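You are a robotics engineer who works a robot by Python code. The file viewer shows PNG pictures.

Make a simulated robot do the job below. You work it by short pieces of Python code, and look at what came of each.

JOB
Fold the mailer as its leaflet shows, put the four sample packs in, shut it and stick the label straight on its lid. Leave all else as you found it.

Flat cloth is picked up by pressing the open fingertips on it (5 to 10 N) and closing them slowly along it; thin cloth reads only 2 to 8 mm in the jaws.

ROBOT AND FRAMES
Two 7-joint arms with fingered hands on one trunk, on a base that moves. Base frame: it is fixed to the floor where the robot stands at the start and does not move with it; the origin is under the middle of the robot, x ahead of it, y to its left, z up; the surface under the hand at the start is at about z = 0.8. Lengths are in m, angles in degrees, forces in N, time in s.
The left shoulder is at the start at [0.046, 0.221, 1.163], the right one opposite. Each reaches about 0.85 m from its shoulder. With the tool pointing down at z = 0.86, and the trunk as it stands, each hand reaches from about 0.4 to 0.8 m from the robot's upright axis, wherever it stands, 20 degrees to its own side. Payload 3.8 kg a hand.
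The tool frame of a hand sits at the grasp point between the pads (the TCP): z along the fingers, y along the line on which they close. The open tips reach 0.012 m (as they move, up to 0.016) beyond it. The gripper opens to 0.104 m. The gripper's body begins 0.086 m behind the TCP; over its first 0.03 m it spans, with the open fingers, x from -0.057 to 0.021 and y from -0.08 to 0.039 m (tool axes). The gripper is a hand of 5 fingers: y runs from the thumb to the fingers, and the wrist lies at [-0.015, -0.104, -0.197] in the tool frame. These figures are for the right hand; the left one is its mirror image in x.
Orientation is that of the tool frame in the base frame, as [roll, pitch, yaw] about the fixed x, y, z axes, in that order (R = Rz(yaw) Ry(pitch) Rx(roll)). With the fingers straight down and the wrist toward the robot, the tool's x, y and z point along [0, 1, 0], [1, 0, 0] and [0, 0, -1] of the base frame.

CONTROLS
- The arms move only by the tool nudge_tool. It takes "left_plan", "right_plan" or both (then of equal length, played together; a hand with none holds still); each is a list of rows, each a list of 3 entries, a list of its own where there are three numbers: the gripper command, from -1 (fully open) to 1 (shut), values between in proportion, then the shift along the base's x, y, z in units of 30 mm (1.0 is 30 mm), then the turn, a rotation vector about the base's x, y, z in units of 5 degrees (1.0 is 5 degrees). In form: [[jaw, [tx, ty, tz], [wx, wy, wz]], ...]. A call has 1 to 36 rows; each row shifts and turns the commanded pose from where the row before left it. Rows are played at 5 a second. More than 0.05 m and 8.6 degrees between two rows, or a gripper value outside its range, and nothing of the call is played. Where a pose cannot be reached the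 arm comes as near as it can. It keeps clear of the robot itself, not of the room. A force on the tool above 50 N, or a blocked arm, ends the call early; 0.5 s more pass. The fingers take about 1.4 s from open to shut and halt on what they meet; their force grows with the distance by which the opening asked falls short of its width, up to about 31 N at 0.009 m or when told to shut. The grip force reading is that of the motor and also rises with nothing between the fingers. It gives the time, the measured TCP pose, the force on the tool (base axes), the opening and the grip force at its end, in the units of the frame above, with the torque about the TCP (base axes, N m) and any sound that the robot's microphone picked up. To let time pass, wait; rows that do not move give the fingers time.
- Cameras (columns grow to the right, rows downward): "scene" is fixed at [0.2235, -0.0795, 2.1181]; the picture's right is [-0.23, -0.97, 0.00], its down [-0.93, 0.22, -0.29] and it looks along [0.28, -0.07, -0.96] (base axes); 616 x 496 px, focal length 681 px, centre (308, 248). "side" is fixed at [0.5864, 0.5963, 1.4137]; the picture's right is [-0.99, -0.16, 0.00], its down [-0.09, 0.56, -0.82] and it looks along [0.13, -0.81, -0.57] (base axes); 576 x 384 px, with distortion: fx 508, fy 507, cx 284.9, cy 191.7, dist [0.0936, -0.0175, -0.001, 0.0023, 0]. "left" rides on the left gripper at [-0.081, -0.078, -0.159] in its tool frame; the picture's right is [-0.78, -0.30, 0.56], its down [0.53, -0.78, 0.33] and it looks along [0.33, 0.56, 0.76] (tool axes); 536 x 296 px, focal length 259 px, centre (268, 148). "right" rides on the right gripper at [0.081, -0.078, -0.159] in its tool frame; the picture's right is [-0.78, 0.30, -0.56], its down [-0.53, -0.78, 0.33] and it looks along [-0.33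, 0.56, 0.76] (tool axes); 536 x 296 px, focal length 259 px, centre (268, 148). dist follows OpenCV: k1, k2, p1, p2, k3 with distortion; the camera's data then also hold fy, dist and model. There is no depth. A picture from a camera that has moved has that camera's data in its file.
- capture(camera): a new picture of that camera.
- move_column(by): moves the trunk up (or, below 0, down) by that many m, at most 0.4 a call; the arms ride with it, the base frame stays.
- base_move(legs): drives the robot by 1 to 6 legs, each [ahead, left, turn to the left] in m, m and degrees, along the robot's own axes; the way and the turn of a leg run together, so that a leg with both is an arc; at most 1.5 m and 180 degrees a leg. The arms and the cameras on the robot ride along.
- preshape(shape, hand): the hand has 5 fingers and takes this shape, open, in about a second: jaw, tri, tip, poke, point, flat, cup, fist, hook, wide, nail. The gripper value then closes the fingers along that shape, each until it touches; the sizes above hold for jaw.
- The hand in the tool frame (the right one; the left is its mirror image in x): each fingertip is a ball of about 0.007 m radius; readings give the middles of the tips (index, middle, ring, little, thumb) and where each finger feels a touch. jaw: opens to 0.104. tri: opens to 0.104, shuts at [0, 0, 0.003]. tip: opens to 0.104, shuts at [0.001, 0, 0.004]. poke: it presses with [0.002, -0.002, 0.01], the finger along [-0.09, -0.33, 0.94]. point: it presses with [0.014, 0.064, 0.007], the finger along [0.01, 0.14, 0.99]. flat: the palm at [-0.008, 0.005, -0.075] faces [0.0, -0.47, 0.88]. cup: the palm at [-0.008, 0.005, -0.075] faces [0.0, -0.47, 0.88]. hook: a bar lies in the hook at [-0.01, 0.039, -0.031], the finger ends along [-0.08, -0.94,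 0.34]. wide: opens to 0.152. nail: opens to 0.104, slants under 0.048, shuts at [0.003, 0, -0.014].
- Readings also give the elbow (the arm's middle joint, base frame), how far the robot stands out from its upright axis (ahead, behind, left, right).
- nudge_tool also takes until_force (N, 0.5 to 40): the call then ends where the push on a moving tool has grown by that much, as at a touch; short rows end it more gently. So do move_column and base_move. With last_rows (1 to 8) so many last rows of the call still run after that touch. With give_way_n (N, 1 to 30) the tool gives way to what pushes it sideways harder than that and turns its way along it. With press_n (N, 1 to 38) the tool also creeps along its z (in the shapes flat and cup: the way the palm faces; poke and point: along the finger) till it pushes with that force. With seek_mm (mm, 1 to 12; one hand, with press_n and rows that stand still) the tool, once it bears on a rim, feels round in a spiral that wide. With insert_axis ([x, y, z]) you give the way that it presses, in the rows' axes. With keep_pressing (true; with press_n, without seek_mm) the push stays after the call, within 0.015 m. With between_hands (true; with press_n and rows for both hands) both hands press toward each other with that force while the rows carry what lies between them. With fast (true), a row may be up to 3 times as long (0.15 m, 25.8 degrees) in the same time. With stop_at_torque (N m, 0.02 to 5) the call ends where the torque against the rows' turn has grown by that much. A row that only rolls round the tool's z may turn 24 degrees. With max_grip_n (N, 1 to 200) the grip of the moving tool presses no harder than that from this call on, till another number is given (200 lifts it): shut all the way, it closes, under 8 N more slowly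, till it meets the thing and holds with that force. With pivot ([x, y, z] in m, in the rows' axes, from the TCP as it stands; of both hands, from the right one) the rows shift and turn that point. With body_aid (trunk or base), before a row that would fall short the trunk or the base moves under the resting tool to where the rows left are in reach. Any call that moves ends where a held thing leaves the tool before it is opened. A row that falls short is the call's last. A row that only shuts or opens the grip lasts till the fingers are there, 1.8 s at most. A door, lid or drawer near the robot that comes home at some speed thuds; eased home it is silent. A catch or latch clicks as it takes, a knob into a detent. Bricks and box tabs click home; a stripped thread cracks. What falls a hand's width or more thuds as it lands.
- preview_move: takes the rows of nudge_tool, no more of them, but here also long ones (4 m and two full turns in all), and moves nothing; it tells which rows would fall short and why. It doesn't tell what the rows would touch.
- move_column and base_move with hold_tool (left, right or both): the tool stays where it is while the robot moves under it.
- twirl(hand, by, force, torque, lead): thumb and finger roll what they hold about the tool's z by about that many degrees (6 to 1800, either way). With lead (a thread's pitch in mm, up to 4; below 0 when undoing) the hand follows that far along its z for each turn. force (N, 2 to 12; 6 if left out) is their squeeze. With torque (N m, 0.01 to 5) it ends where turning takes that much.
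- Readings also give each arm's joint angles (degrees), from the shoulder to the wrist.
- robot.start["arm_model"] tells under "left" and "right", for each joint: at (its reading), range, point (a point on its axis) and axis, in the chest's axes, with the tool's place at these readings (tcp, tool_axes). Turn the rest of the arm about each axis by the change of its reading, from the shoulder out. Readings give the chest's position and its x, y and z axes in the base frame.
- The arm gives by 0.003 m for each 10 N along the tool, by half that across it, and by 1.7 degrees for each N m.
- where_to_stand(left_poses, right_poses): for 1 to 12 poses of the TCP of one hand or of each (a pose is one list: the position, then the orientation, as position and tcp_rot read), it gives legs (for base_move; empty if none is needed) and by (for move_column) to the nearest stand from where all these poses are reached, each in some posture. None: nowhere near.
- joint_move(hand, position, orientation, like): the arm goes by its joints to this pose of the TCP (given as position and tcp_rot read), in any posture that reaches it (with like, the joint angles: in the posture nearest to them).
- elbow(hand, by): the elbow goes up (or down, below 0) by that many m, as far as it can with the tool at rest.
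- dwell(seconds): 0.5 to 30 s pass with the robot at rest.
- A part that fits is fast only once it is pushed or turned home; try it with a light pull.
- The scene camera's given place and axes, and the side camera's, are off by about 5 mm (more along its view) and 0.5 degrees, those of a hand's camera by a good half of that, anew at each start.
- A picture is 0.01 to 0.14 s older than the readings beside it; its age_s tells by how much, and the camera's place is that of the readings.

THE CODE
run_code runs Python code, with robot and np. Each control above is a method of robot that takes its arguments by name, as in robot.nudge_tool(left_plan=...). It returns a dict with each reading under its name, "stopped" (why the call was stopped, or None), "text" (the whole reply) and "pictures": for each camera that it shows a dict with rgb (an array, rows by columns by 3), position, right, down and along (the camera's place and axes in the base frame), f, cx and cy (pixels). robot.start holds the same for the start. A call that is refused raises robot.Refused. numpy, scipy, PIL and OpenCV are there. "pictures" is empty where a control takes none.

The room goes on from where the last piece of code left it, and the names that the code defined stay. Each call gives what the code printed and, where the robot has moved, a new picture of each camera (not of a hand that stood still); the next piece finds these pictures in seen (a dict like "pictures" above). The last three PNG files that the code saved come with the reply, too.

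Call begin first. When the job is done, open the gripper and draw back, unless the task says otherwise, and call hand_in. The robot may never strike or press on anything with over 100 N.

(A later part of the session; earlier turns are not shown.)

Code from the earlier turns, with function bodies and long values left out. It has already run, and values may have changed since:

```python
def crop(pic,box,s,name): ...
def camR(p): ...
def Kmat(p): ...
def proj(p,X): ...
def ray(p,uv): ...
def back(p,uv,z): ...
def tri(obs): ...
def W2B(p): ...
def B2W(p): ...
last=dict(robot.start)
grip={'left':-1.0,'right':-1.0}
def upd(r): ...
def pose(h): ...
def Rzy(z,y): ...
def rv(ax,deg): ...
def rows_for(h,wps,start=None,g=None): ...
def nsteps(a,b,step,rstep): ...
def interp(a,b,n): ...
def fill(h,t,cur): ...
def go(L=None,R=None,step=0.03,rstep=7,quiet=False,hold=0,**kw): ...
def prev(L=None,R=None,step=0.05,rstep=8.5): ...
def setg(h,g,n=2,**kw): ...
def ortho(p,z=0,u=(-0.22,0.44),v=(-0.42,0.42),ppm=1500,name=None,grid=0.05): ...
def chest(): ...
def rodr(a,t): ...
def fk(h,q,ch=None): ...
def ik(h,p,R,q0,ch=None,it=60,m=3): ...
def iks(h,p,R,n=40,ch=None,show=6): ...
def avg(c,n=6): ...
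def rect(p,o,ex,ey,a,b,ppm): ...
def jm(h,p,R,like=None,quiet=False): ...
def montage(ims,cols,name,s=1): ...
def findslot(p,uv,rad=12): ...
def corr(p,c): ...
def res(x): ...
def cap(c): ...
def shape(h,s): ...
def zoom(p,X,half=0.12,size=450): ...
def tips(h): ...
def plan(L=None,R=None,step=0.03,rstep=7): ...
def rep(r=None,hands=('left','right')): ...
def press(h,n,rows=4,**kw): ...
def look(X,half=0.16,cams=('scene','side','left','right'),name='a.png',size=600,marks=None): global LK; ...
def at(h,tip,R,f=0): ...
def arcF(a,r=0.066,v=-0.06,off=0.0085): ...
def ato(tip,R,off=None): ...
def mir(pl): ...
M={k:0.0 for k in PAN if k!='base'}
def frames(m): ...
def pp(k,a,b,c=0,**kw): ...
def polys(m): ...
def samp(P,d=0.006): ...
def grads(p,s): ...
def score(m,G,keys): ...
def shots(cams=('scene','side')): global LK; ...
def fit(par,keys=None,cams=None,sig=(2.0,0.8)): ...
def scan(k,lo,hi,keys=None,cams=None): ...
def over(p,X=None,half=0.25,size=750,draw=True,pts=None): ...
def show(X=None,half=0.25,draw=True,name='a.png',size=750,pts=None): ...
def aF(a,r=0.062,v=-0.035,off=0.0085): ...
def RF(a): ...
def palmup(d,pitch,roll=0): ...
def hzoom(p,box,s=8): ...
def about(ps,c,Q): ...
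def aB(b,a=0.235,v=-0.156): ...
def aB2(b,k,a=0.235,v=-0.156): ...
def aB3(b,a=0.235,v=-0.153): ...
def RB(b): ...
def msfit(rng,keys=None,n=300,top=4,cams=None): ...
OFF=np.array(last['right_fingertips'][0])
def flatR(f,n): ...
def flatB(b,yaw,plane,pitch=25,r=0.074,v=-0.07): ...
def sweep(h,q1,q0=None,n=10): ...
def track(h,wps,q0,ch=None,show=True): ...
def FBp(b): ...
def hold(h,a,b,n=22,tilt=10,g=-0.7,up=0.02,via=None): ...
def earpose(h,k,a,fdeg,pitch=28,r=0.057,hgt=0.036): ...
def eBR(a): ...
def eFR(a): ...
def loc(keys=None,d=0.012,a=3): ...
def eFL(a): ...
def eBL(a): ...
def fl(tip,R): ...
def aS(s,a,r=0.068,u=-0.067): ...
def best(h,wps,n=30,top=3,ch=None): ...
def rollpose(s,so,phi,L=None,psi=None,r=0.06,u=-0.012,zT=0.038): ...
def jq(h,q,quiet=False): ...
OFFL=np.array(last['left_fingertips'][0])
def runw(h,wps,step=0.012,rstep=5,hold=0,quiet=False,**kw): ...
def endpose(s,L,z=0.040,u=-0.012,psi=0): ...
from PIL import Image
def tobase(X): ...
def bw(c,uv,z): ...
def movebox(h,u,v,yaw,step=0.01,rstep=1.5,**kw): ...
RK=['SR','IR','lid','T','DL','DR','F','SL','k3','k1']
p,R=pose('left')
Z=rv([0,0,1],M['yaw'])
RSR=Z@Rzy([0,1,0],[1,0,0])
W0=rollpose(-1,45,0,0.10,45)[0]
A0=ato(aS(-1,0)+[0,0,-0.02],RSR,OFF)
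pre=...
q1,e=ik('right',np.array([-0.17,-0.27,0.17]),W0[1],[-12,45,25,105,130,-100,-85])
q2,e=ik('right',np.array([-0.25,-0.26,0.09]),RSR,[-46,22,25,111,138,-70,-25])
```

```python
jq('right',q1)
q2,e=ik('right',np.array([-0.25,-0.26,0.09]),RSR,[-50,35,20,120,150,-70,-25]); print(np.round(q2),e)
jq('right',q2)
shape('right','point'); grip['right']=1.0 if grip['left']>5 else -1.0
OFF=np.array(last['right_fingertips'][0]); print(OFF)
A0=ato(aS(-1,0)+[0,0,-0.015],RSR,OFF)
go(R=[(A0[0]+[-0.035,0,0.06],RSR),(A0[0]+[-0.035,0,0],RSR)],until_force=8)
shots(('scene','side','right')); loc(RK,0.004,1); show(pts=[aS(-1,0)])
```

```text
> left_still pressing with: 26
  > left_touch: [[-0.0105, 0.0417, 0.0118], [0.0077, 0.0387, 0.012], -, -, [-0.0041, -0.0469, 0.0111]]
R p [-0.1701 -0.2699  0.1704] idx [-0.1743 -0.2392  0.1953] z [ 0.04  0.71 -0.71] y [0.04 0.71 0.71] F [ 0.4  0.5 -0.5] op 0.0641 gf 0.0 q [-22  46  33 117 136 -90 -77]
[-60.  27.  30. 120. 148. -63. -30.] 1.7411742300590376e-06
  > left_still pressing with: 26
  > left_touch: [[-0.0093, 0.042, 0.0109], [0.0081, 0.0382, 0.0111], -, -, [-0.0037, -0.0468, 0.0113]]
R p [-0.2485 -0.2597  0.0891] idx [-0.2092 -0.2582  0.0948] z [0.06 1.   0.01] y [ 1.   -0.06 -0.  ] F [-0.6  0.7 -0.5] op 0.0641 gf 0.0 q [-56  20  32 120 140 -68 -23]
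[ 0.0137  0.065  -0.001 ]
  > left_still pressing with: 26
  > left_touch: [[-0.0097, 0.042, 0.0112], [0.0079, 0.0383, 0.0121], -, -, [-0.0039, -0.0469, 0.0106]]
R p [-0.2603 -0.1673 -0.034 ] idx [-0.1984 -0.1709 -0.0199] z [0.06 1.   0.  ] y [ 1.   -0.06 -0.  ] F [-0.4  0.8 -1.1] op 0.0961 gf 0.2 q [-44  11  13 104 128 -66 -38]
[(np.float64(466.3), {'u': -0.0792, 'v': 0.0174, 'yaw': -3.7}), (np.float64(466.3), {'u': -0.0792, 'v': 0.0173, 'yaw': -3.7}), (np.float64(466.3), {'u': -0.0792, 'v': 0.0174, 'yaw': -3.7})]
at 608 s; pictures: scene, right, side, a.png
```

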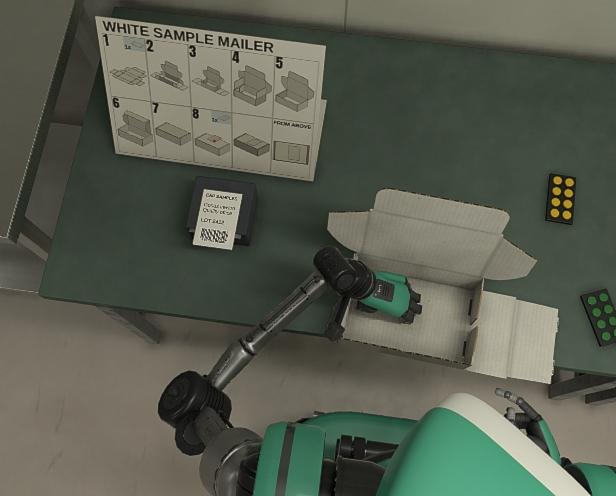

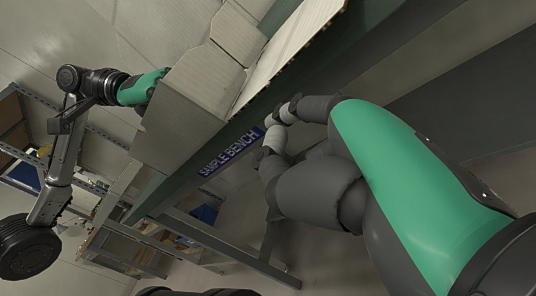

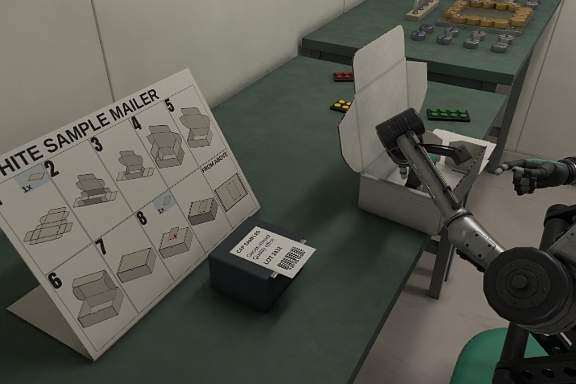

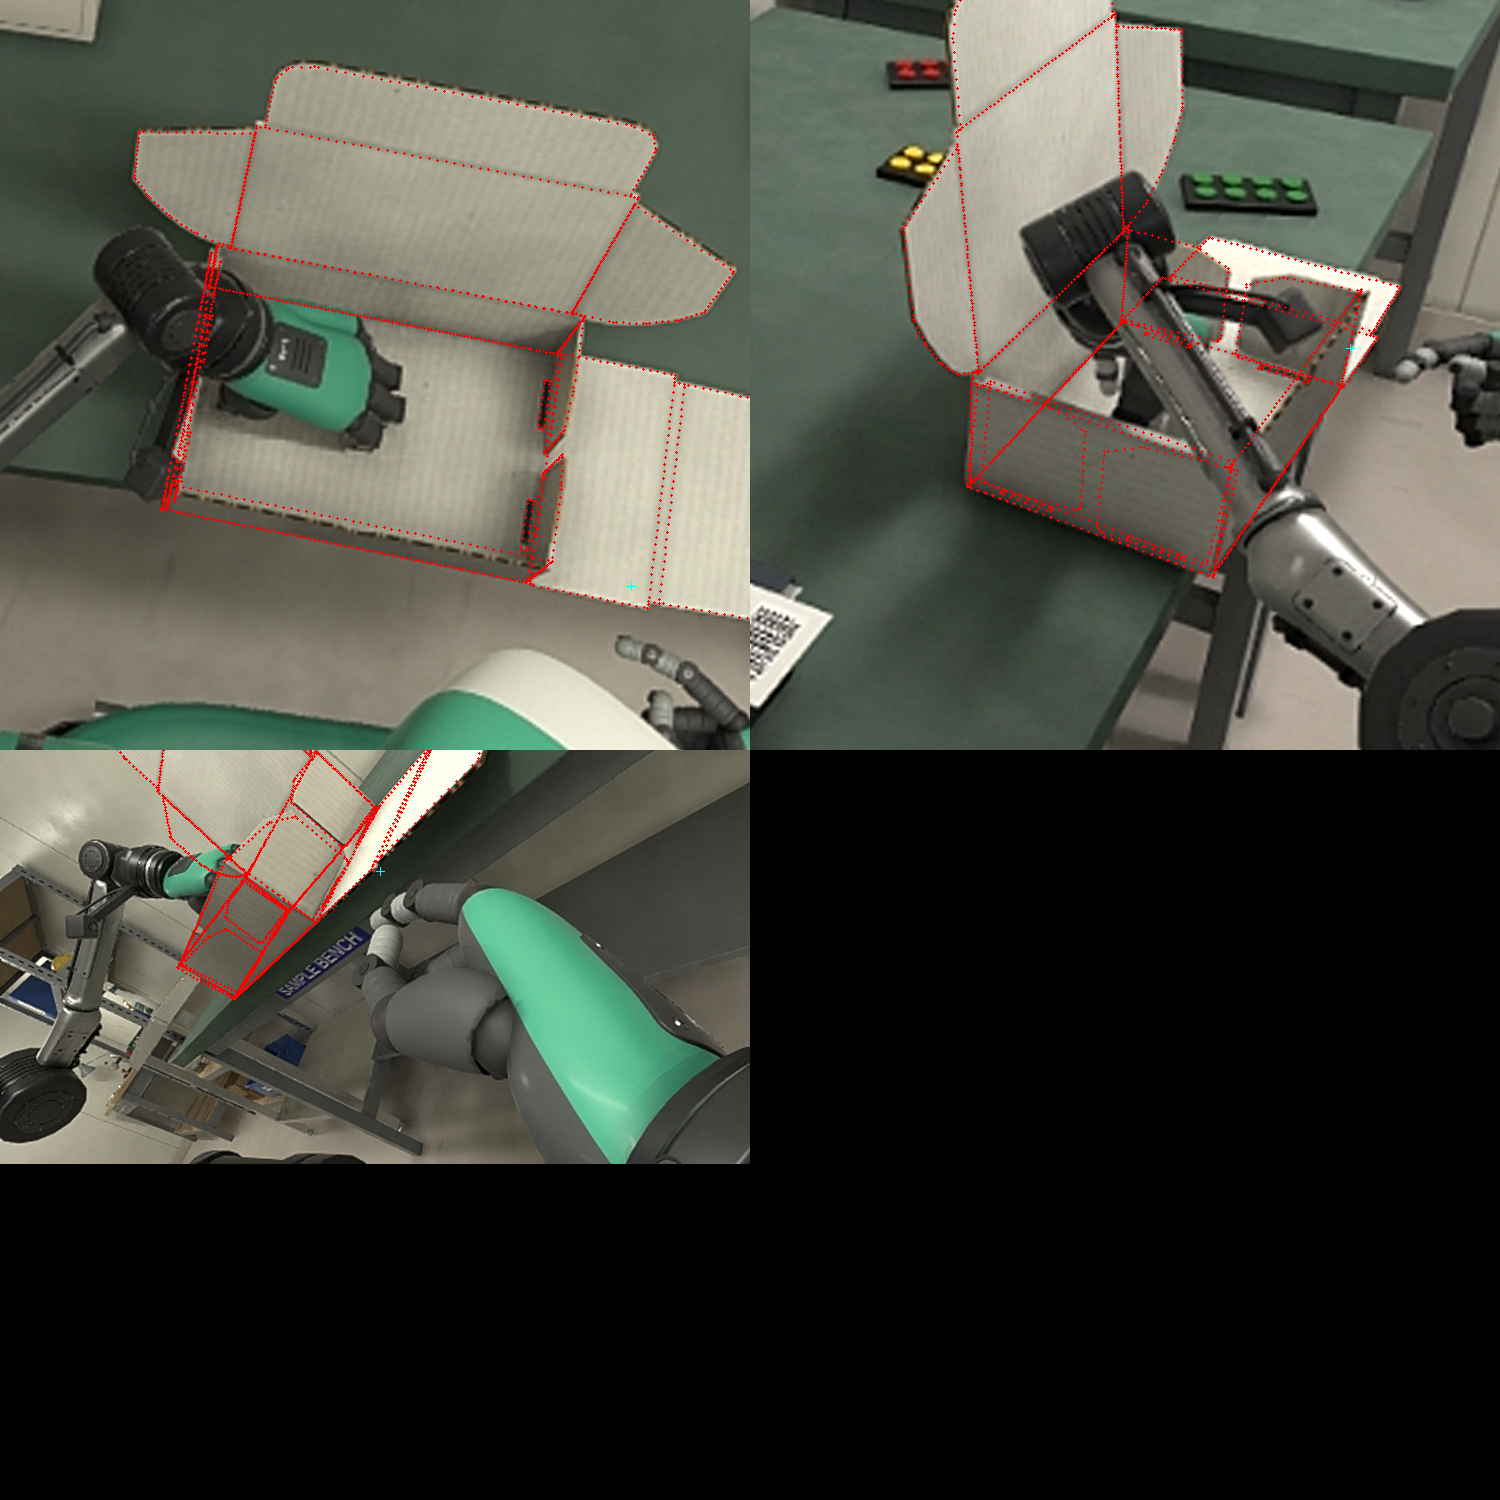

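```python
Z=rv([0,0,1],M['yaw']); RSR=Z@Rzy([0,1,0],[1,0,0]); OFF=np.array(last['right_fingertips'][0])
r=go(R=ato(aS(-1,0)+[0,0,-0.012],RSR,OFF),step=0.01,until_force=4)
if not r['stopped']:
    r=go(R=[ato(aS(-1,a),RSR,OFF) for a in range(0,61,5)],until_force=8,hold=2)
M['SR']=59
shots(('scene','side','left','right')); show()
```

```text
> left_still pressing with: 26
  > left_touch: [[-0.0097, 0.0413, 0.0114], [0.0077, 0.0381, 0.0117], -, -, [-0.0037, -0.0469, 0.0111]]
R p [-0.2185 -0.1637 -0.0309] idx [-0.1566 -0.1675 -0.0165] z [ 0.06  1.   -0.01] y [ 1.   -0.06  0.  ] F [ 0.4 -0.1  0.3] op 0.0961 gf 0.1 q [-39  13  11 104 127 -62 -35]
  > left_still pressing with: 26
  > left_touch: [[-0.0096, 0.0421, 0.0109], [0.0075, 0.0373, 0.0118], -, -, [-0.0032, -0.0472, 0.0102]]
  > right_touch: [[0.019, 0.0685, 0.005], -, -, -, -]
R p [-0.2188 -0.1419  0.0434] idx [-0.1562 -0.1456  0.0569] z [0.07 1.   0.  ] y [ 1.   -0.07 -0.01] Fm [ 1.1 -1.3 -1.8] op 0.0001 gf 0.1 q [-48  14  11 122 125 -54 -26]
at 614 s; pictures: scene, right, side, a.png
```

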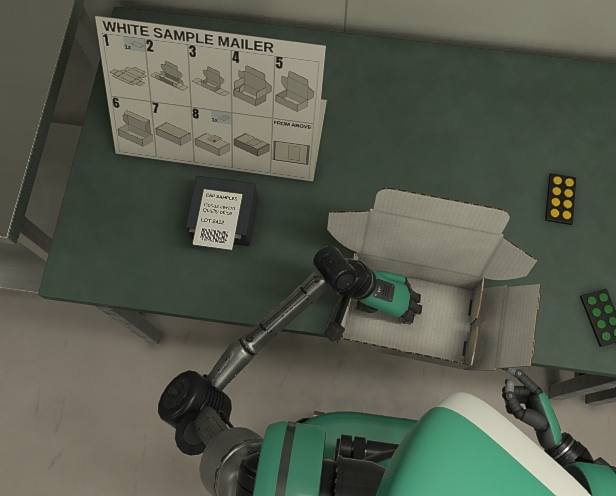

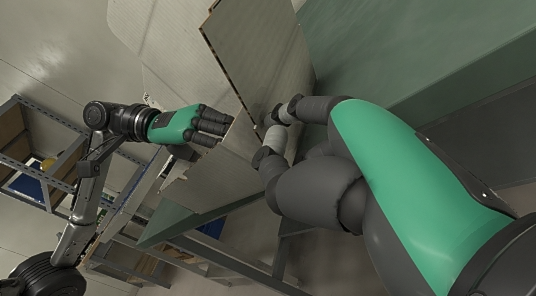

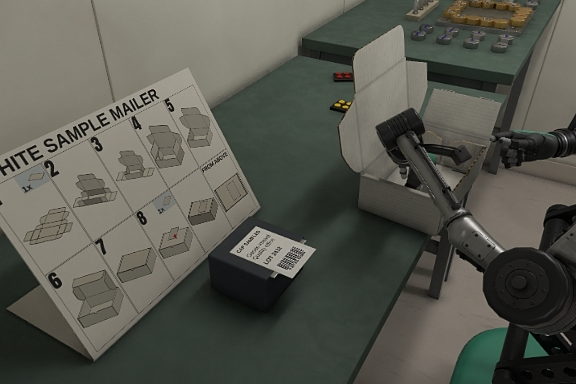

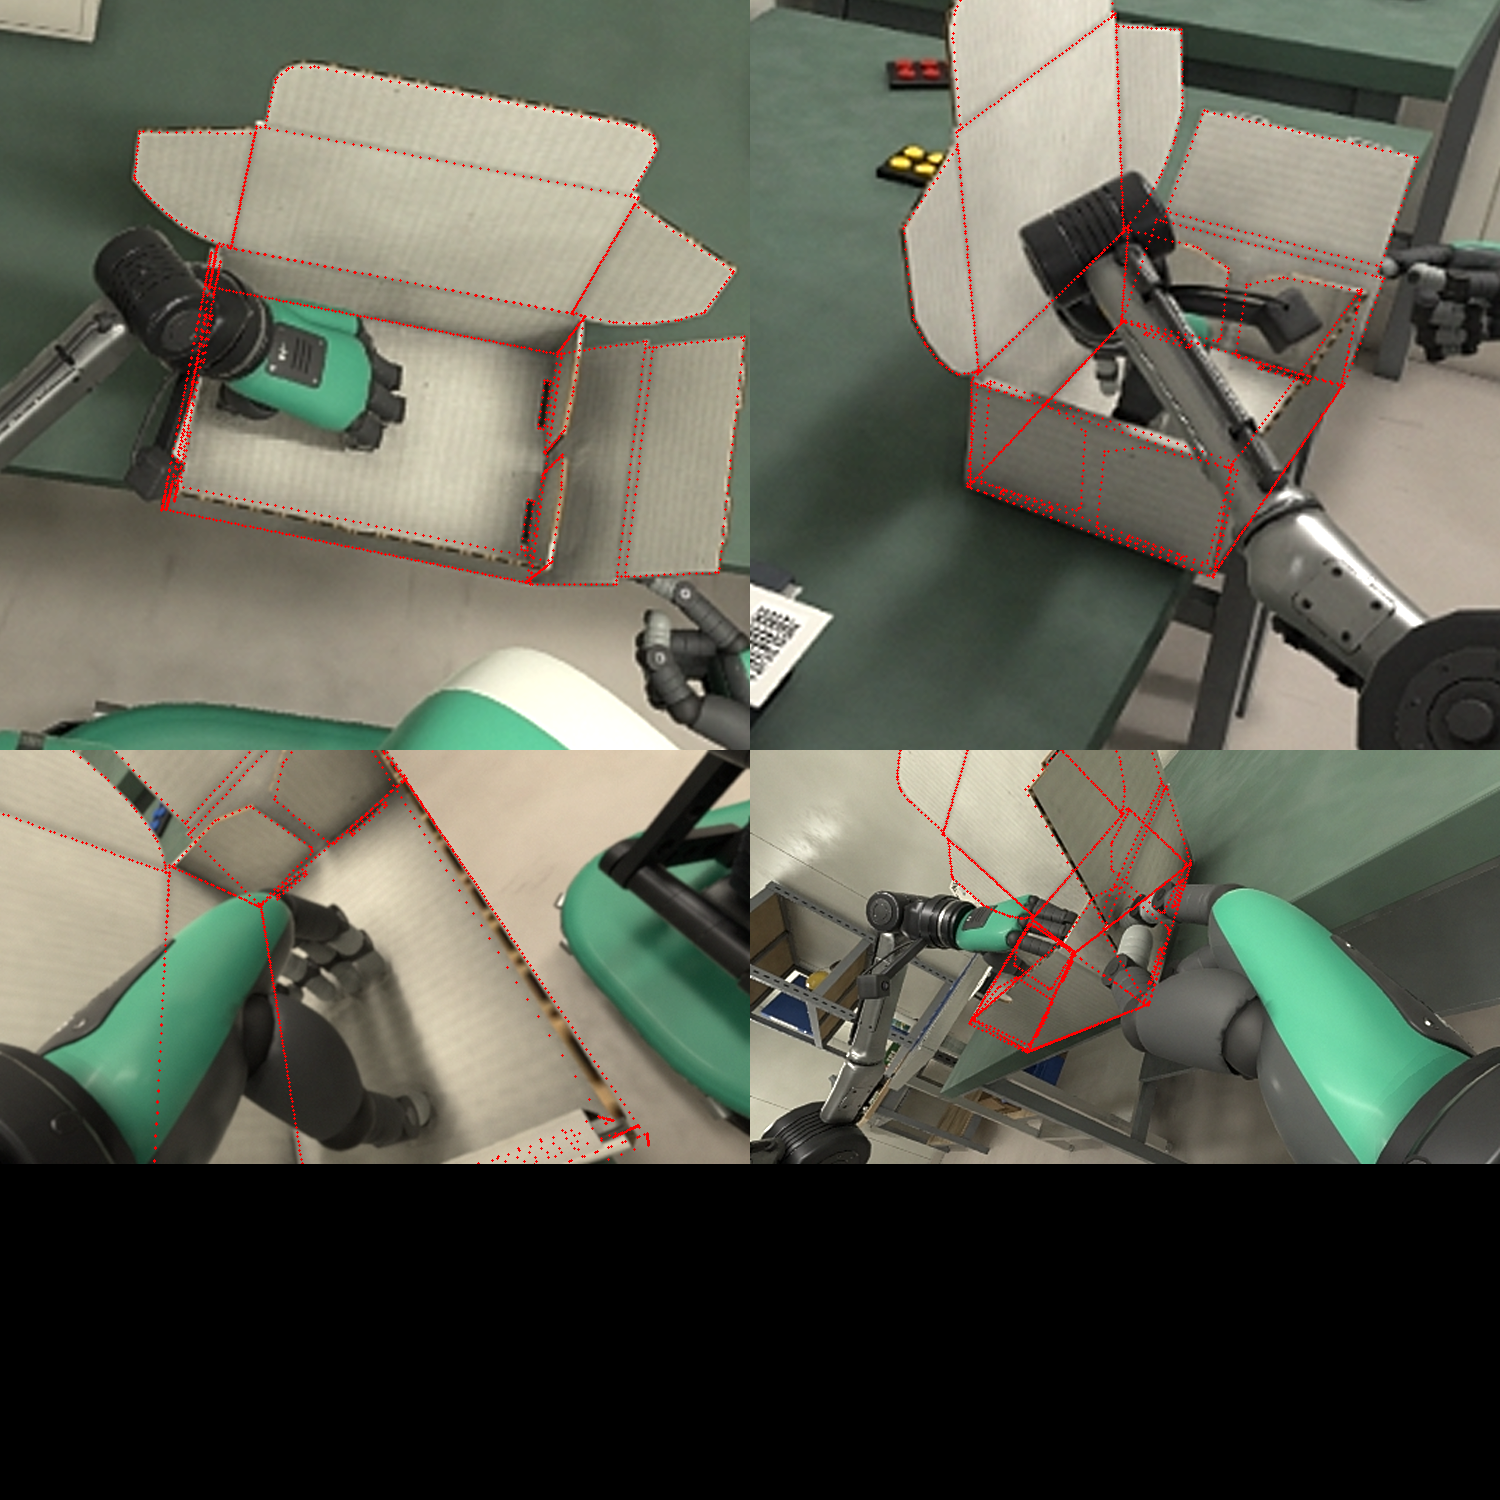

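```python
r=go(R=[ato(aS(-1,a),RSR,OFF) for a in list(range(63,82,3))+list(range(83,99,2))],until_force=3.5,hold=2)
M['SR']=90
shots(('scene','side','left','right')); show()
```

```text
STOPPED: stopped in row 15 (right hand): the force on the tool changed by as much as was asked; the commanded pose now lies on the row's line, as far along as the tool got
  > left_still pressing with: 26
  > left_touch: [[-0.01, 0.0416, 0.0119], [0.0078, 0.038, 0.0107], -, -, [-0.0036, -0.0475, 0.0118]]
  > right_touch: [[0.0137, 0.0625, 0.0057], -, -, -, -]
R p [-0.2159 -0.1039  0.0571] idx [-0.1542 -0.1094  0.071 ] z [ 0.07  1.   -0.  ] y [ 1.   -0.07  0.  ] F [-0.6 -0.8 -0.1] op 0.0961 gf 0.0 q [-48  12   6 127 120 -49 -25]
at 617 s; pictures: scene, right, side, a.png
```

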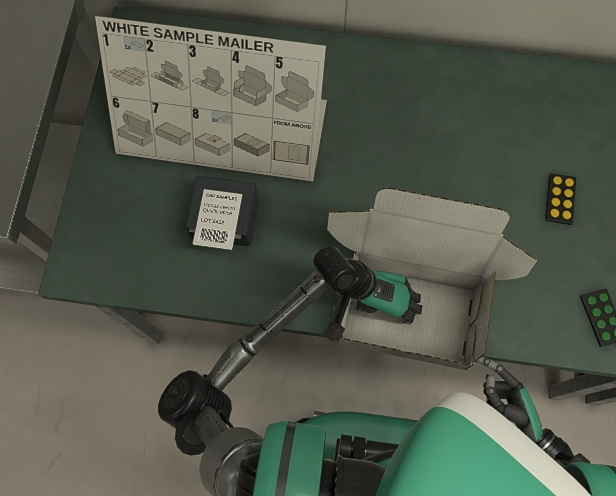

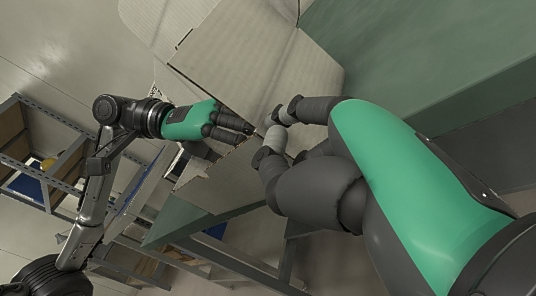

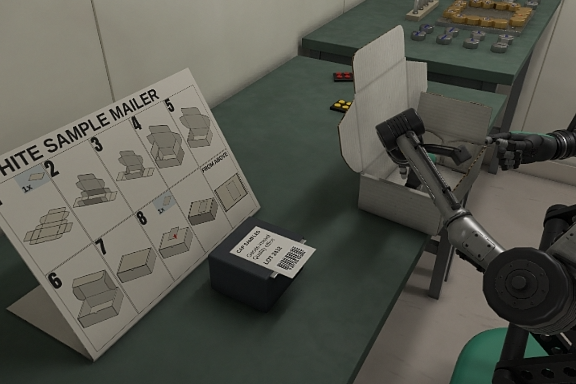

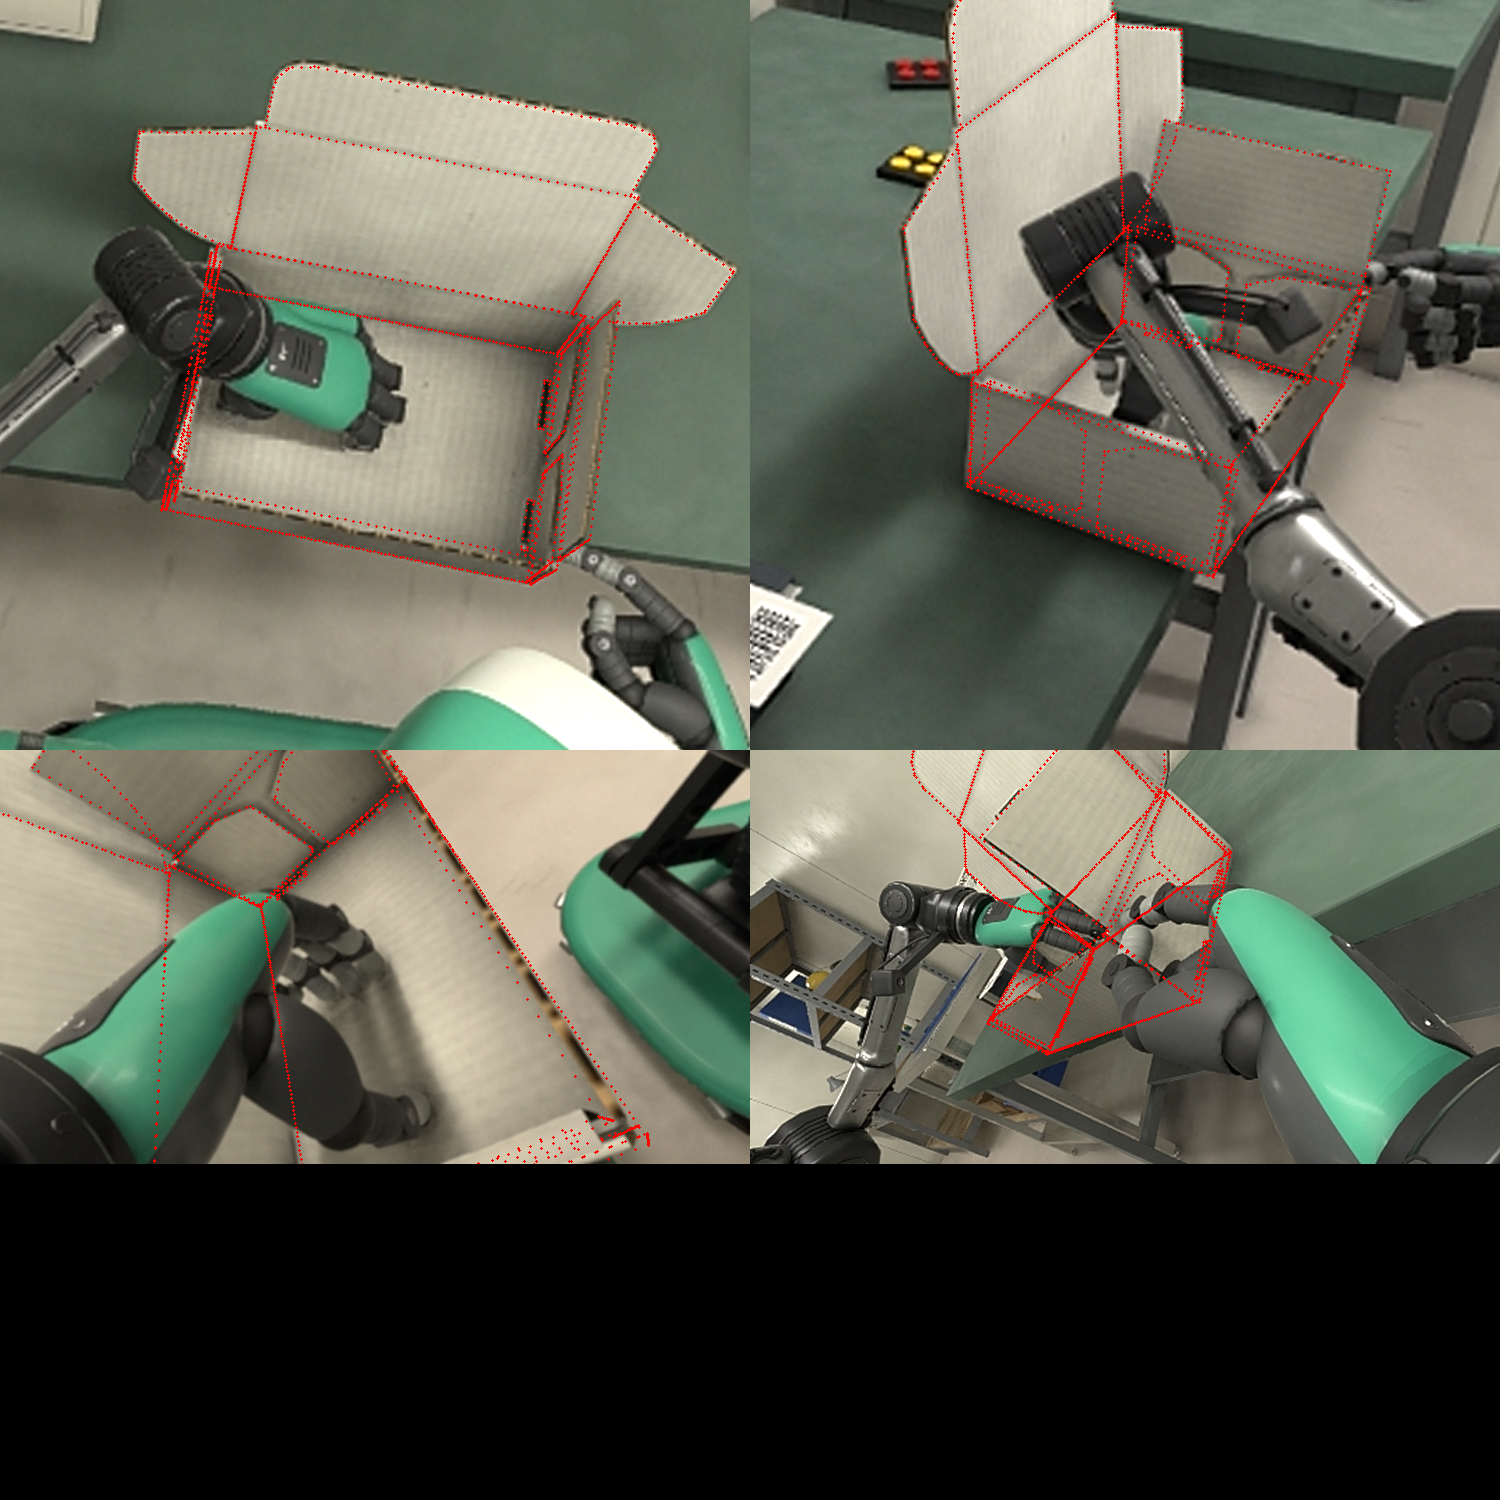

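```python
r=go(R=[ato(aS(-1,a),RSR,OFF) for a in range(86,44,-6)],hold=1,quiet=True)
p,R=pose('right')
W0=rollpose(-1,45,0,0.10,45)[0]; R0=W0[1]
pre=[(p+[-0.03,-0.05,0],R),(np.array([-0.24,-0.275,0.10]),R),(np.array([-0.16,-0.295,0.11]),R0),(W0[0]+[0,-0.01,0.005],R0)]
rw=[rollpose(-1,*a)[0][:2] for a in [(55,0,0.10,45),(90,0,0.10,50),(90,30,0.10,50),(90,60),(90,90),(90,120),(90,140),(90,175,0.02,0)]]
q=track('right',pre+rw,last['right_joint angles'])
go(R=pre[:3],until_force=10)
shape('right','jaw'); grip['right']=W0[2]
go(R=pre[3],until_force=6,hold=2)
shots(('scene','side','right')); scan('SR',40,100,['SR','IR'],['scene','side']); show()
```

```text
[-50  13  21 117 130 -65 -28] err 0.0001 el [-0.64 -0.31  0.19]
[-49  15  37 119 134 -73 -15] err 0.0000 el [-0.64 -0.33  0.19]
[-17  42  28 106 130 -96 -84] err 0.0000 el [-0.48 -0.44  0.16]
[ -6  45  11  98 128 -88 -90] err 0.0000 el [-0.43 -0.45  0.16]
[ -6  44   9 103 127 -84 -86] err 0.0000 el [-0.44 -0.44  0.15]
[ -2  39   2 111 124 -74 -81] err 0.0000 el [-0.43 -0.42  0.13]
[  0  37  -3 113 121 -71 -79] err 0.0000 el [-0.42 -0.41  0.13]
[  1  32  -7 109 120 -70 -85] err 0.0000 el [-0.42 -0.39  0.11]
[  6  41 -15 116 104 -64 -69] err 0.0000 el [-0.39 -0.42  0.13]
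[ 18  45 -26 121  86 -66 -49] err 0.0000 el [-0.35 -0.43  0.15]
[ 28  44 -35 122  73 -76 -36] err 0.0000 el [-0.32 -0.42  0.16]
[ 27  45 -36 121  72 -75 -38] err 0.0000 el [-0.32 -0.43  0.16]
worst margin 15.3
  > left_still pressing with: 26
  > left_touch: [[-0.01, 0.0415, 0.0111], [0.0078, 0.038, 0.0112], -, -, [-0.0041, -0.0469, 0.0109]]
R p [-0.1611 -0.2951  0.1092] idx [-0.1722 -0.2509  0.1534] z [ 0.05  0.7  -0.71] y [0.05 0.71 0.71] F [-0.7 -0.7 -0.5] op 0.0961 gf 0.0 q [ -13   35   30  106  124 -101  -81]
  > left_still pressing with: 26
  > left_touch: [[-0.0096, 0.0427, 0.0105], [0.0078, 0.0384, 0.0108], -, -, [-0.003, -0.0464, 0.0116]]
R p [-0.1084 -0.2633  0.0715] idx [-0.1116 -0.2254  0.1035] z [ 0.05  0.7  -0.71] y [0.05 0.71 0.71] Fm [-0.2  0.1 -0.2] op 0.085 gf 0.1 q [ -2  35  17  98 118 -96 -84]
SR 55.0
at 634 s; pictures: scene, right, side, a.png
```

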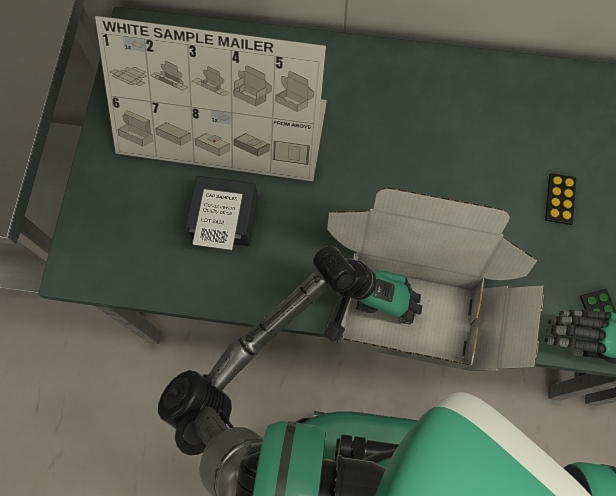

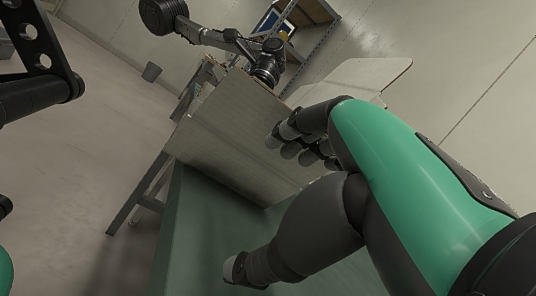

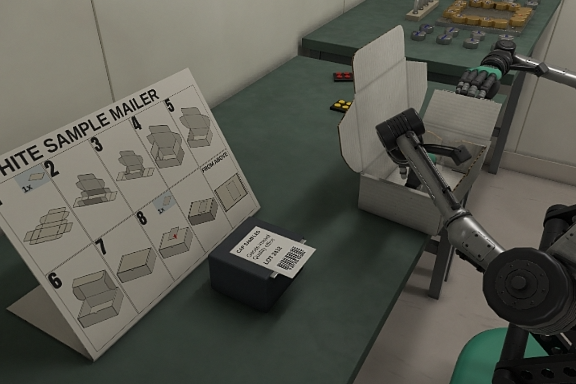

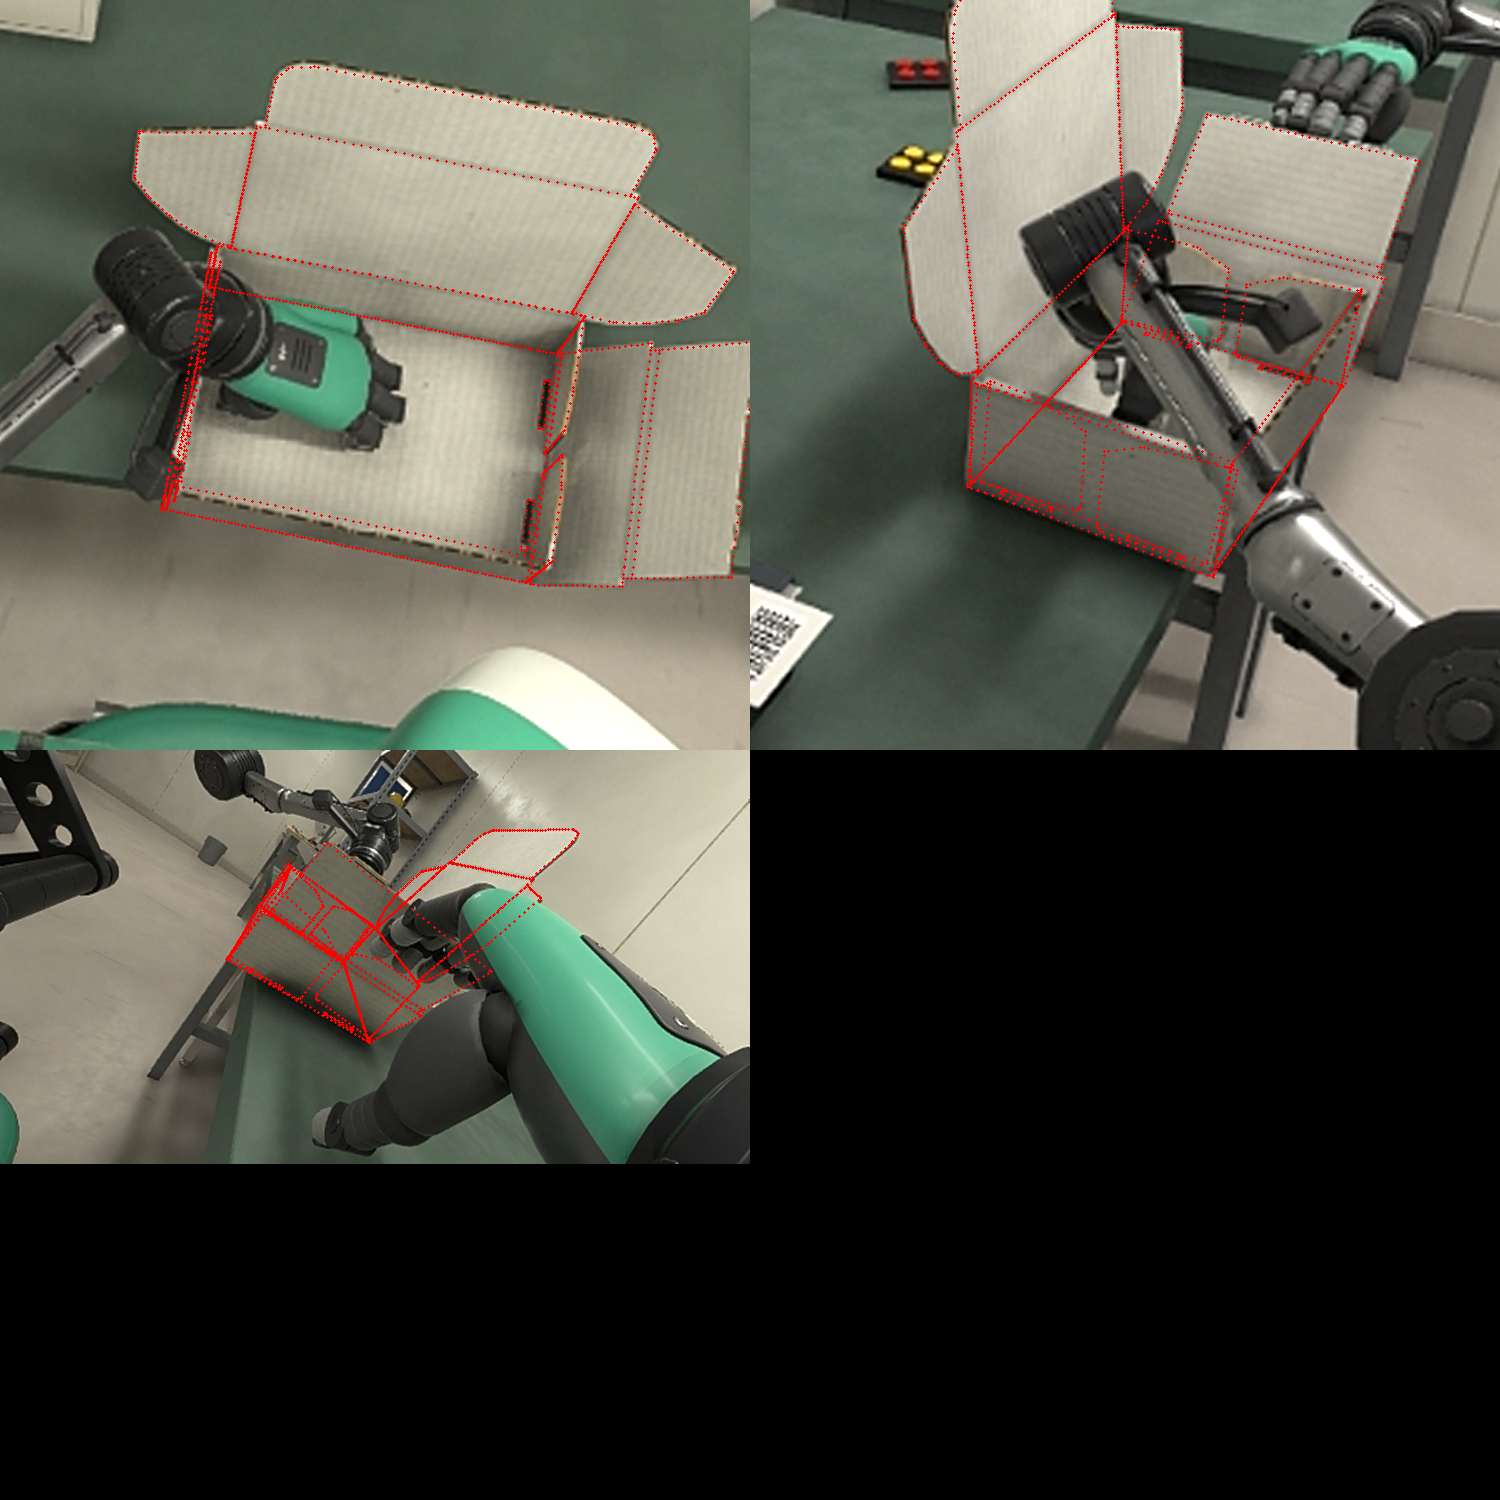

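```python
wp=[rollpose(-1,*a)[0] for a in [(52,0,0.10,45),(60,0,0.10,46),(70,0,0.10,48),(80,0,0.10,49),(90,0,0.10,50),(90,15,0.10,50),(90,30,0.10,50),(90,45,0.10,50),(90,55,0.10,52)]]
r=runw('right',wp,hold=1,until_force=8)
if not r['stopped']: r=runw('right',[rollpose(-1,90,ph)[0] for ph in (65,75,85,95,105)],hold=2,until_force=8)
M.update(SR=90,sR=52,IR=52)
shots(('scene','side','left','right')); show()
```

```text
> left_still pressing with: 26
  > left_touch: [[-0.01, 0.0424, 0.0113], [0.0084, 0.0379, 0.0113], -, -, [-0.0041, -0.0465, 0.0104]]
  > right_touch: [-, [-0.0117, 0.0523, 0.0115], -, -, -]
R p [-0.0991 -0.0921  0.0909] idx [-0.1025 -0.0573  0.1287] z [ 0.05  0.79 -0.61] y [0.04 0.61 0.79] F [ 0.6 -1.2  1.5] op 0.0843 gf 0.1 q [  0  22   0 111 109 -79 -77]
  > left_still pressing with: 26
  > left_touch: [[-0.0094, 0.0418, 0.0109], [0.0083, 0.038, 0.0109], -, -, [-0.0032, -0.0475, 0.0108]]
  > right_touch: [[0.0064, 0.0356, 0.0085], [-0.0123, 0.0366, 0.0105], -, -, [0.0007, -0.0336, 0.0056]]
R p [-0.0972 -0.0783  0.0643] idx [-0.101  -0.0418  0.0775] z [ 0.03  0.44 -0.9 ] y [0.06 0.9  0.44] Fm [ 0.  -1.4  1. ] op 0.0636 gf 1.8 q [  7  30 -11 119  86 -76 -58]
at 645 s; pictures: scene, right, side, a.png
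```

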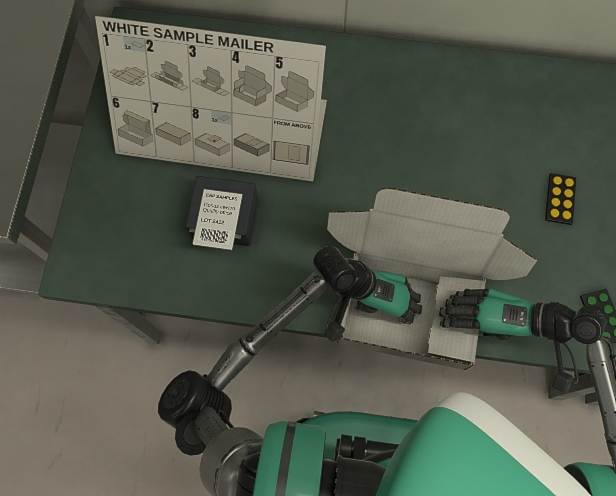

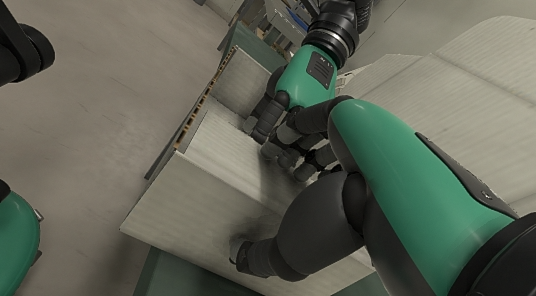

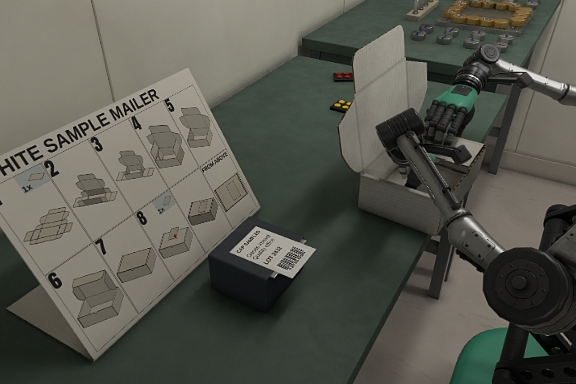

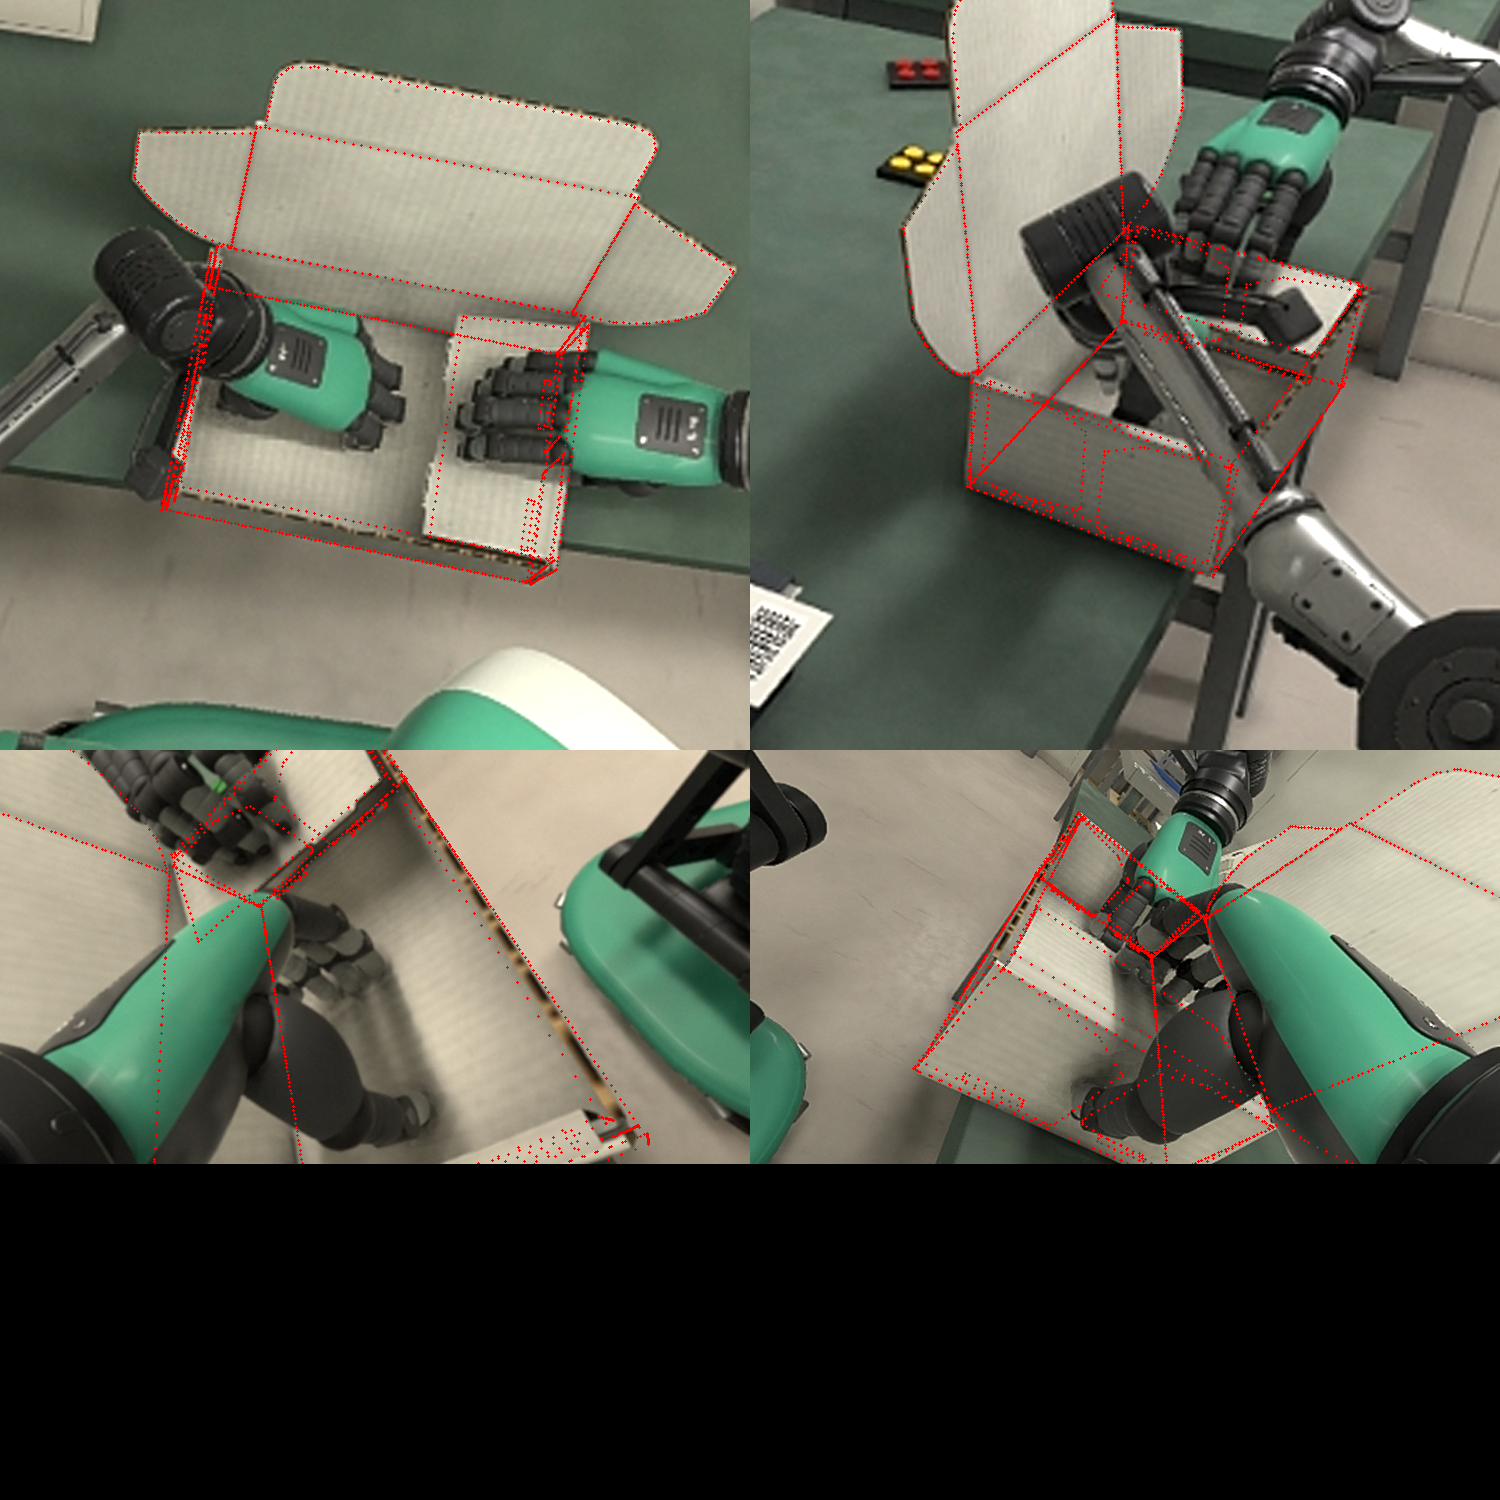

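```python
wp=[rollpose(-1,90,ph)[0] for ph in (115,125,135,140)]+[endpose(-1,0.052,0.036)]
r=runw('right',wp,hold=2,until_force=8)
if not r['stopped']:
    r=runw('right',[endpose(-1,0.044,0.032),endpose(-1,0.038,0.030)],step=0.003,hold=2,until_force=12)
    p,R=pose('right'); ax=rv([0,0,1],M['yaw'])[:,0]; grip['right']=1.0
    pe=endpose(-1,0.0245,0.031)[0]
    rows=[[1.0,[0,0,0],[0,0,0]]]*2+rows_for('right',[(p+(pe-p)*i/6,rv(ax,2.5*i)@R,1.0) for i in range(1,7)])+[[1.0,[0,0,0],[0,0,0]]]*3
    r=upd(robot.nudge_tool(right_plan=rows)); rep(r,('right',))
M.update(sR=90,IR=90)
shots(('scene','side','left','right')); show()
Image.fromarray(LK['left']['rgb']).crop((116,0,316,140)).resize((1000,700),Image.BICUBIC).save('z1.png')
```

```text
> left_still pressing with: 26
  > left_touch: [[-0.0098, 0.042, 0.0109], [0.0081, 0.0373, 0.0111], -, -, [-0.0041, -0.0471, 0.0107]]
  > right_touch: [[0.0056, 0.019, 0.0056], [-0.0102, 0.0192, 0.0063], -, -, [-0.0006, -0.0177, 0.0018]]
R p [-0.0976 -0.0909  0.0382] idx [-0.1013 -0.0668  0.0341] z [ 0.  0. -1.] y [0.07 1.   0.  ] Fm [-0.2 -1.5  2.4] op 0.0359 gf 6.1 q [ 20  34 -26 122  65 -86 -40]
  > left_still pressing with: 26
  > left_touch: [[-0.0097, 0.0424, 0.0108], [0.0071, 0.0378, 0.0116], -, -, [-0.0037, -0.0473, 0.0112]]
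  > right_touch: [[0.0068, 0.0137, 0.0055], [-0.0108, 0.0132, 0.0042], [-0.0263, 0.0123, 0.0025], -, [-0.001, -0.0118, 0.0018]]
R p [-0.0979 -0.0951  0.0372] idx [-0.1031 -0.0766  0.034 ] z [ 0.  0. -1.] y [0.07 1.   0.  ] Fm [ 0.1 -4.6  8. ] op 0.0251 gf 8.6 q [ 20  34 -25 122  65 -86 -41]
  > left_still pressing with: 26
  > left_touch: [[-0.0096, 0.0406, 0.0111], [0.0085, 0.0375, 0.0106], -, -, [-0.0039, -0.0467, 0.0107]]
  > right_touch: [[0.0068, 0.0071, 0.0013], [-0.0113, 0.0063, 0.0], [-0.0265, 0.0068, -0.0022], [-0.043, 0.0098, -0.0127], [-0.0003, -0.0036, 0.0011]]
R p [-0.0987 -0.1048  0.0328] idx [-0.1044 -0.0932  0.0337] z [ 0.02  0.25 -0.97] y [0.06 0.97 0.25] Fm [ 1.1 -7.8  4.8] op 0.0147 gf 31.2 q [  9  36 -15 120  79 -77 -55]
at 652 s; pictures: scene, right, side, a.png, z1.png
```

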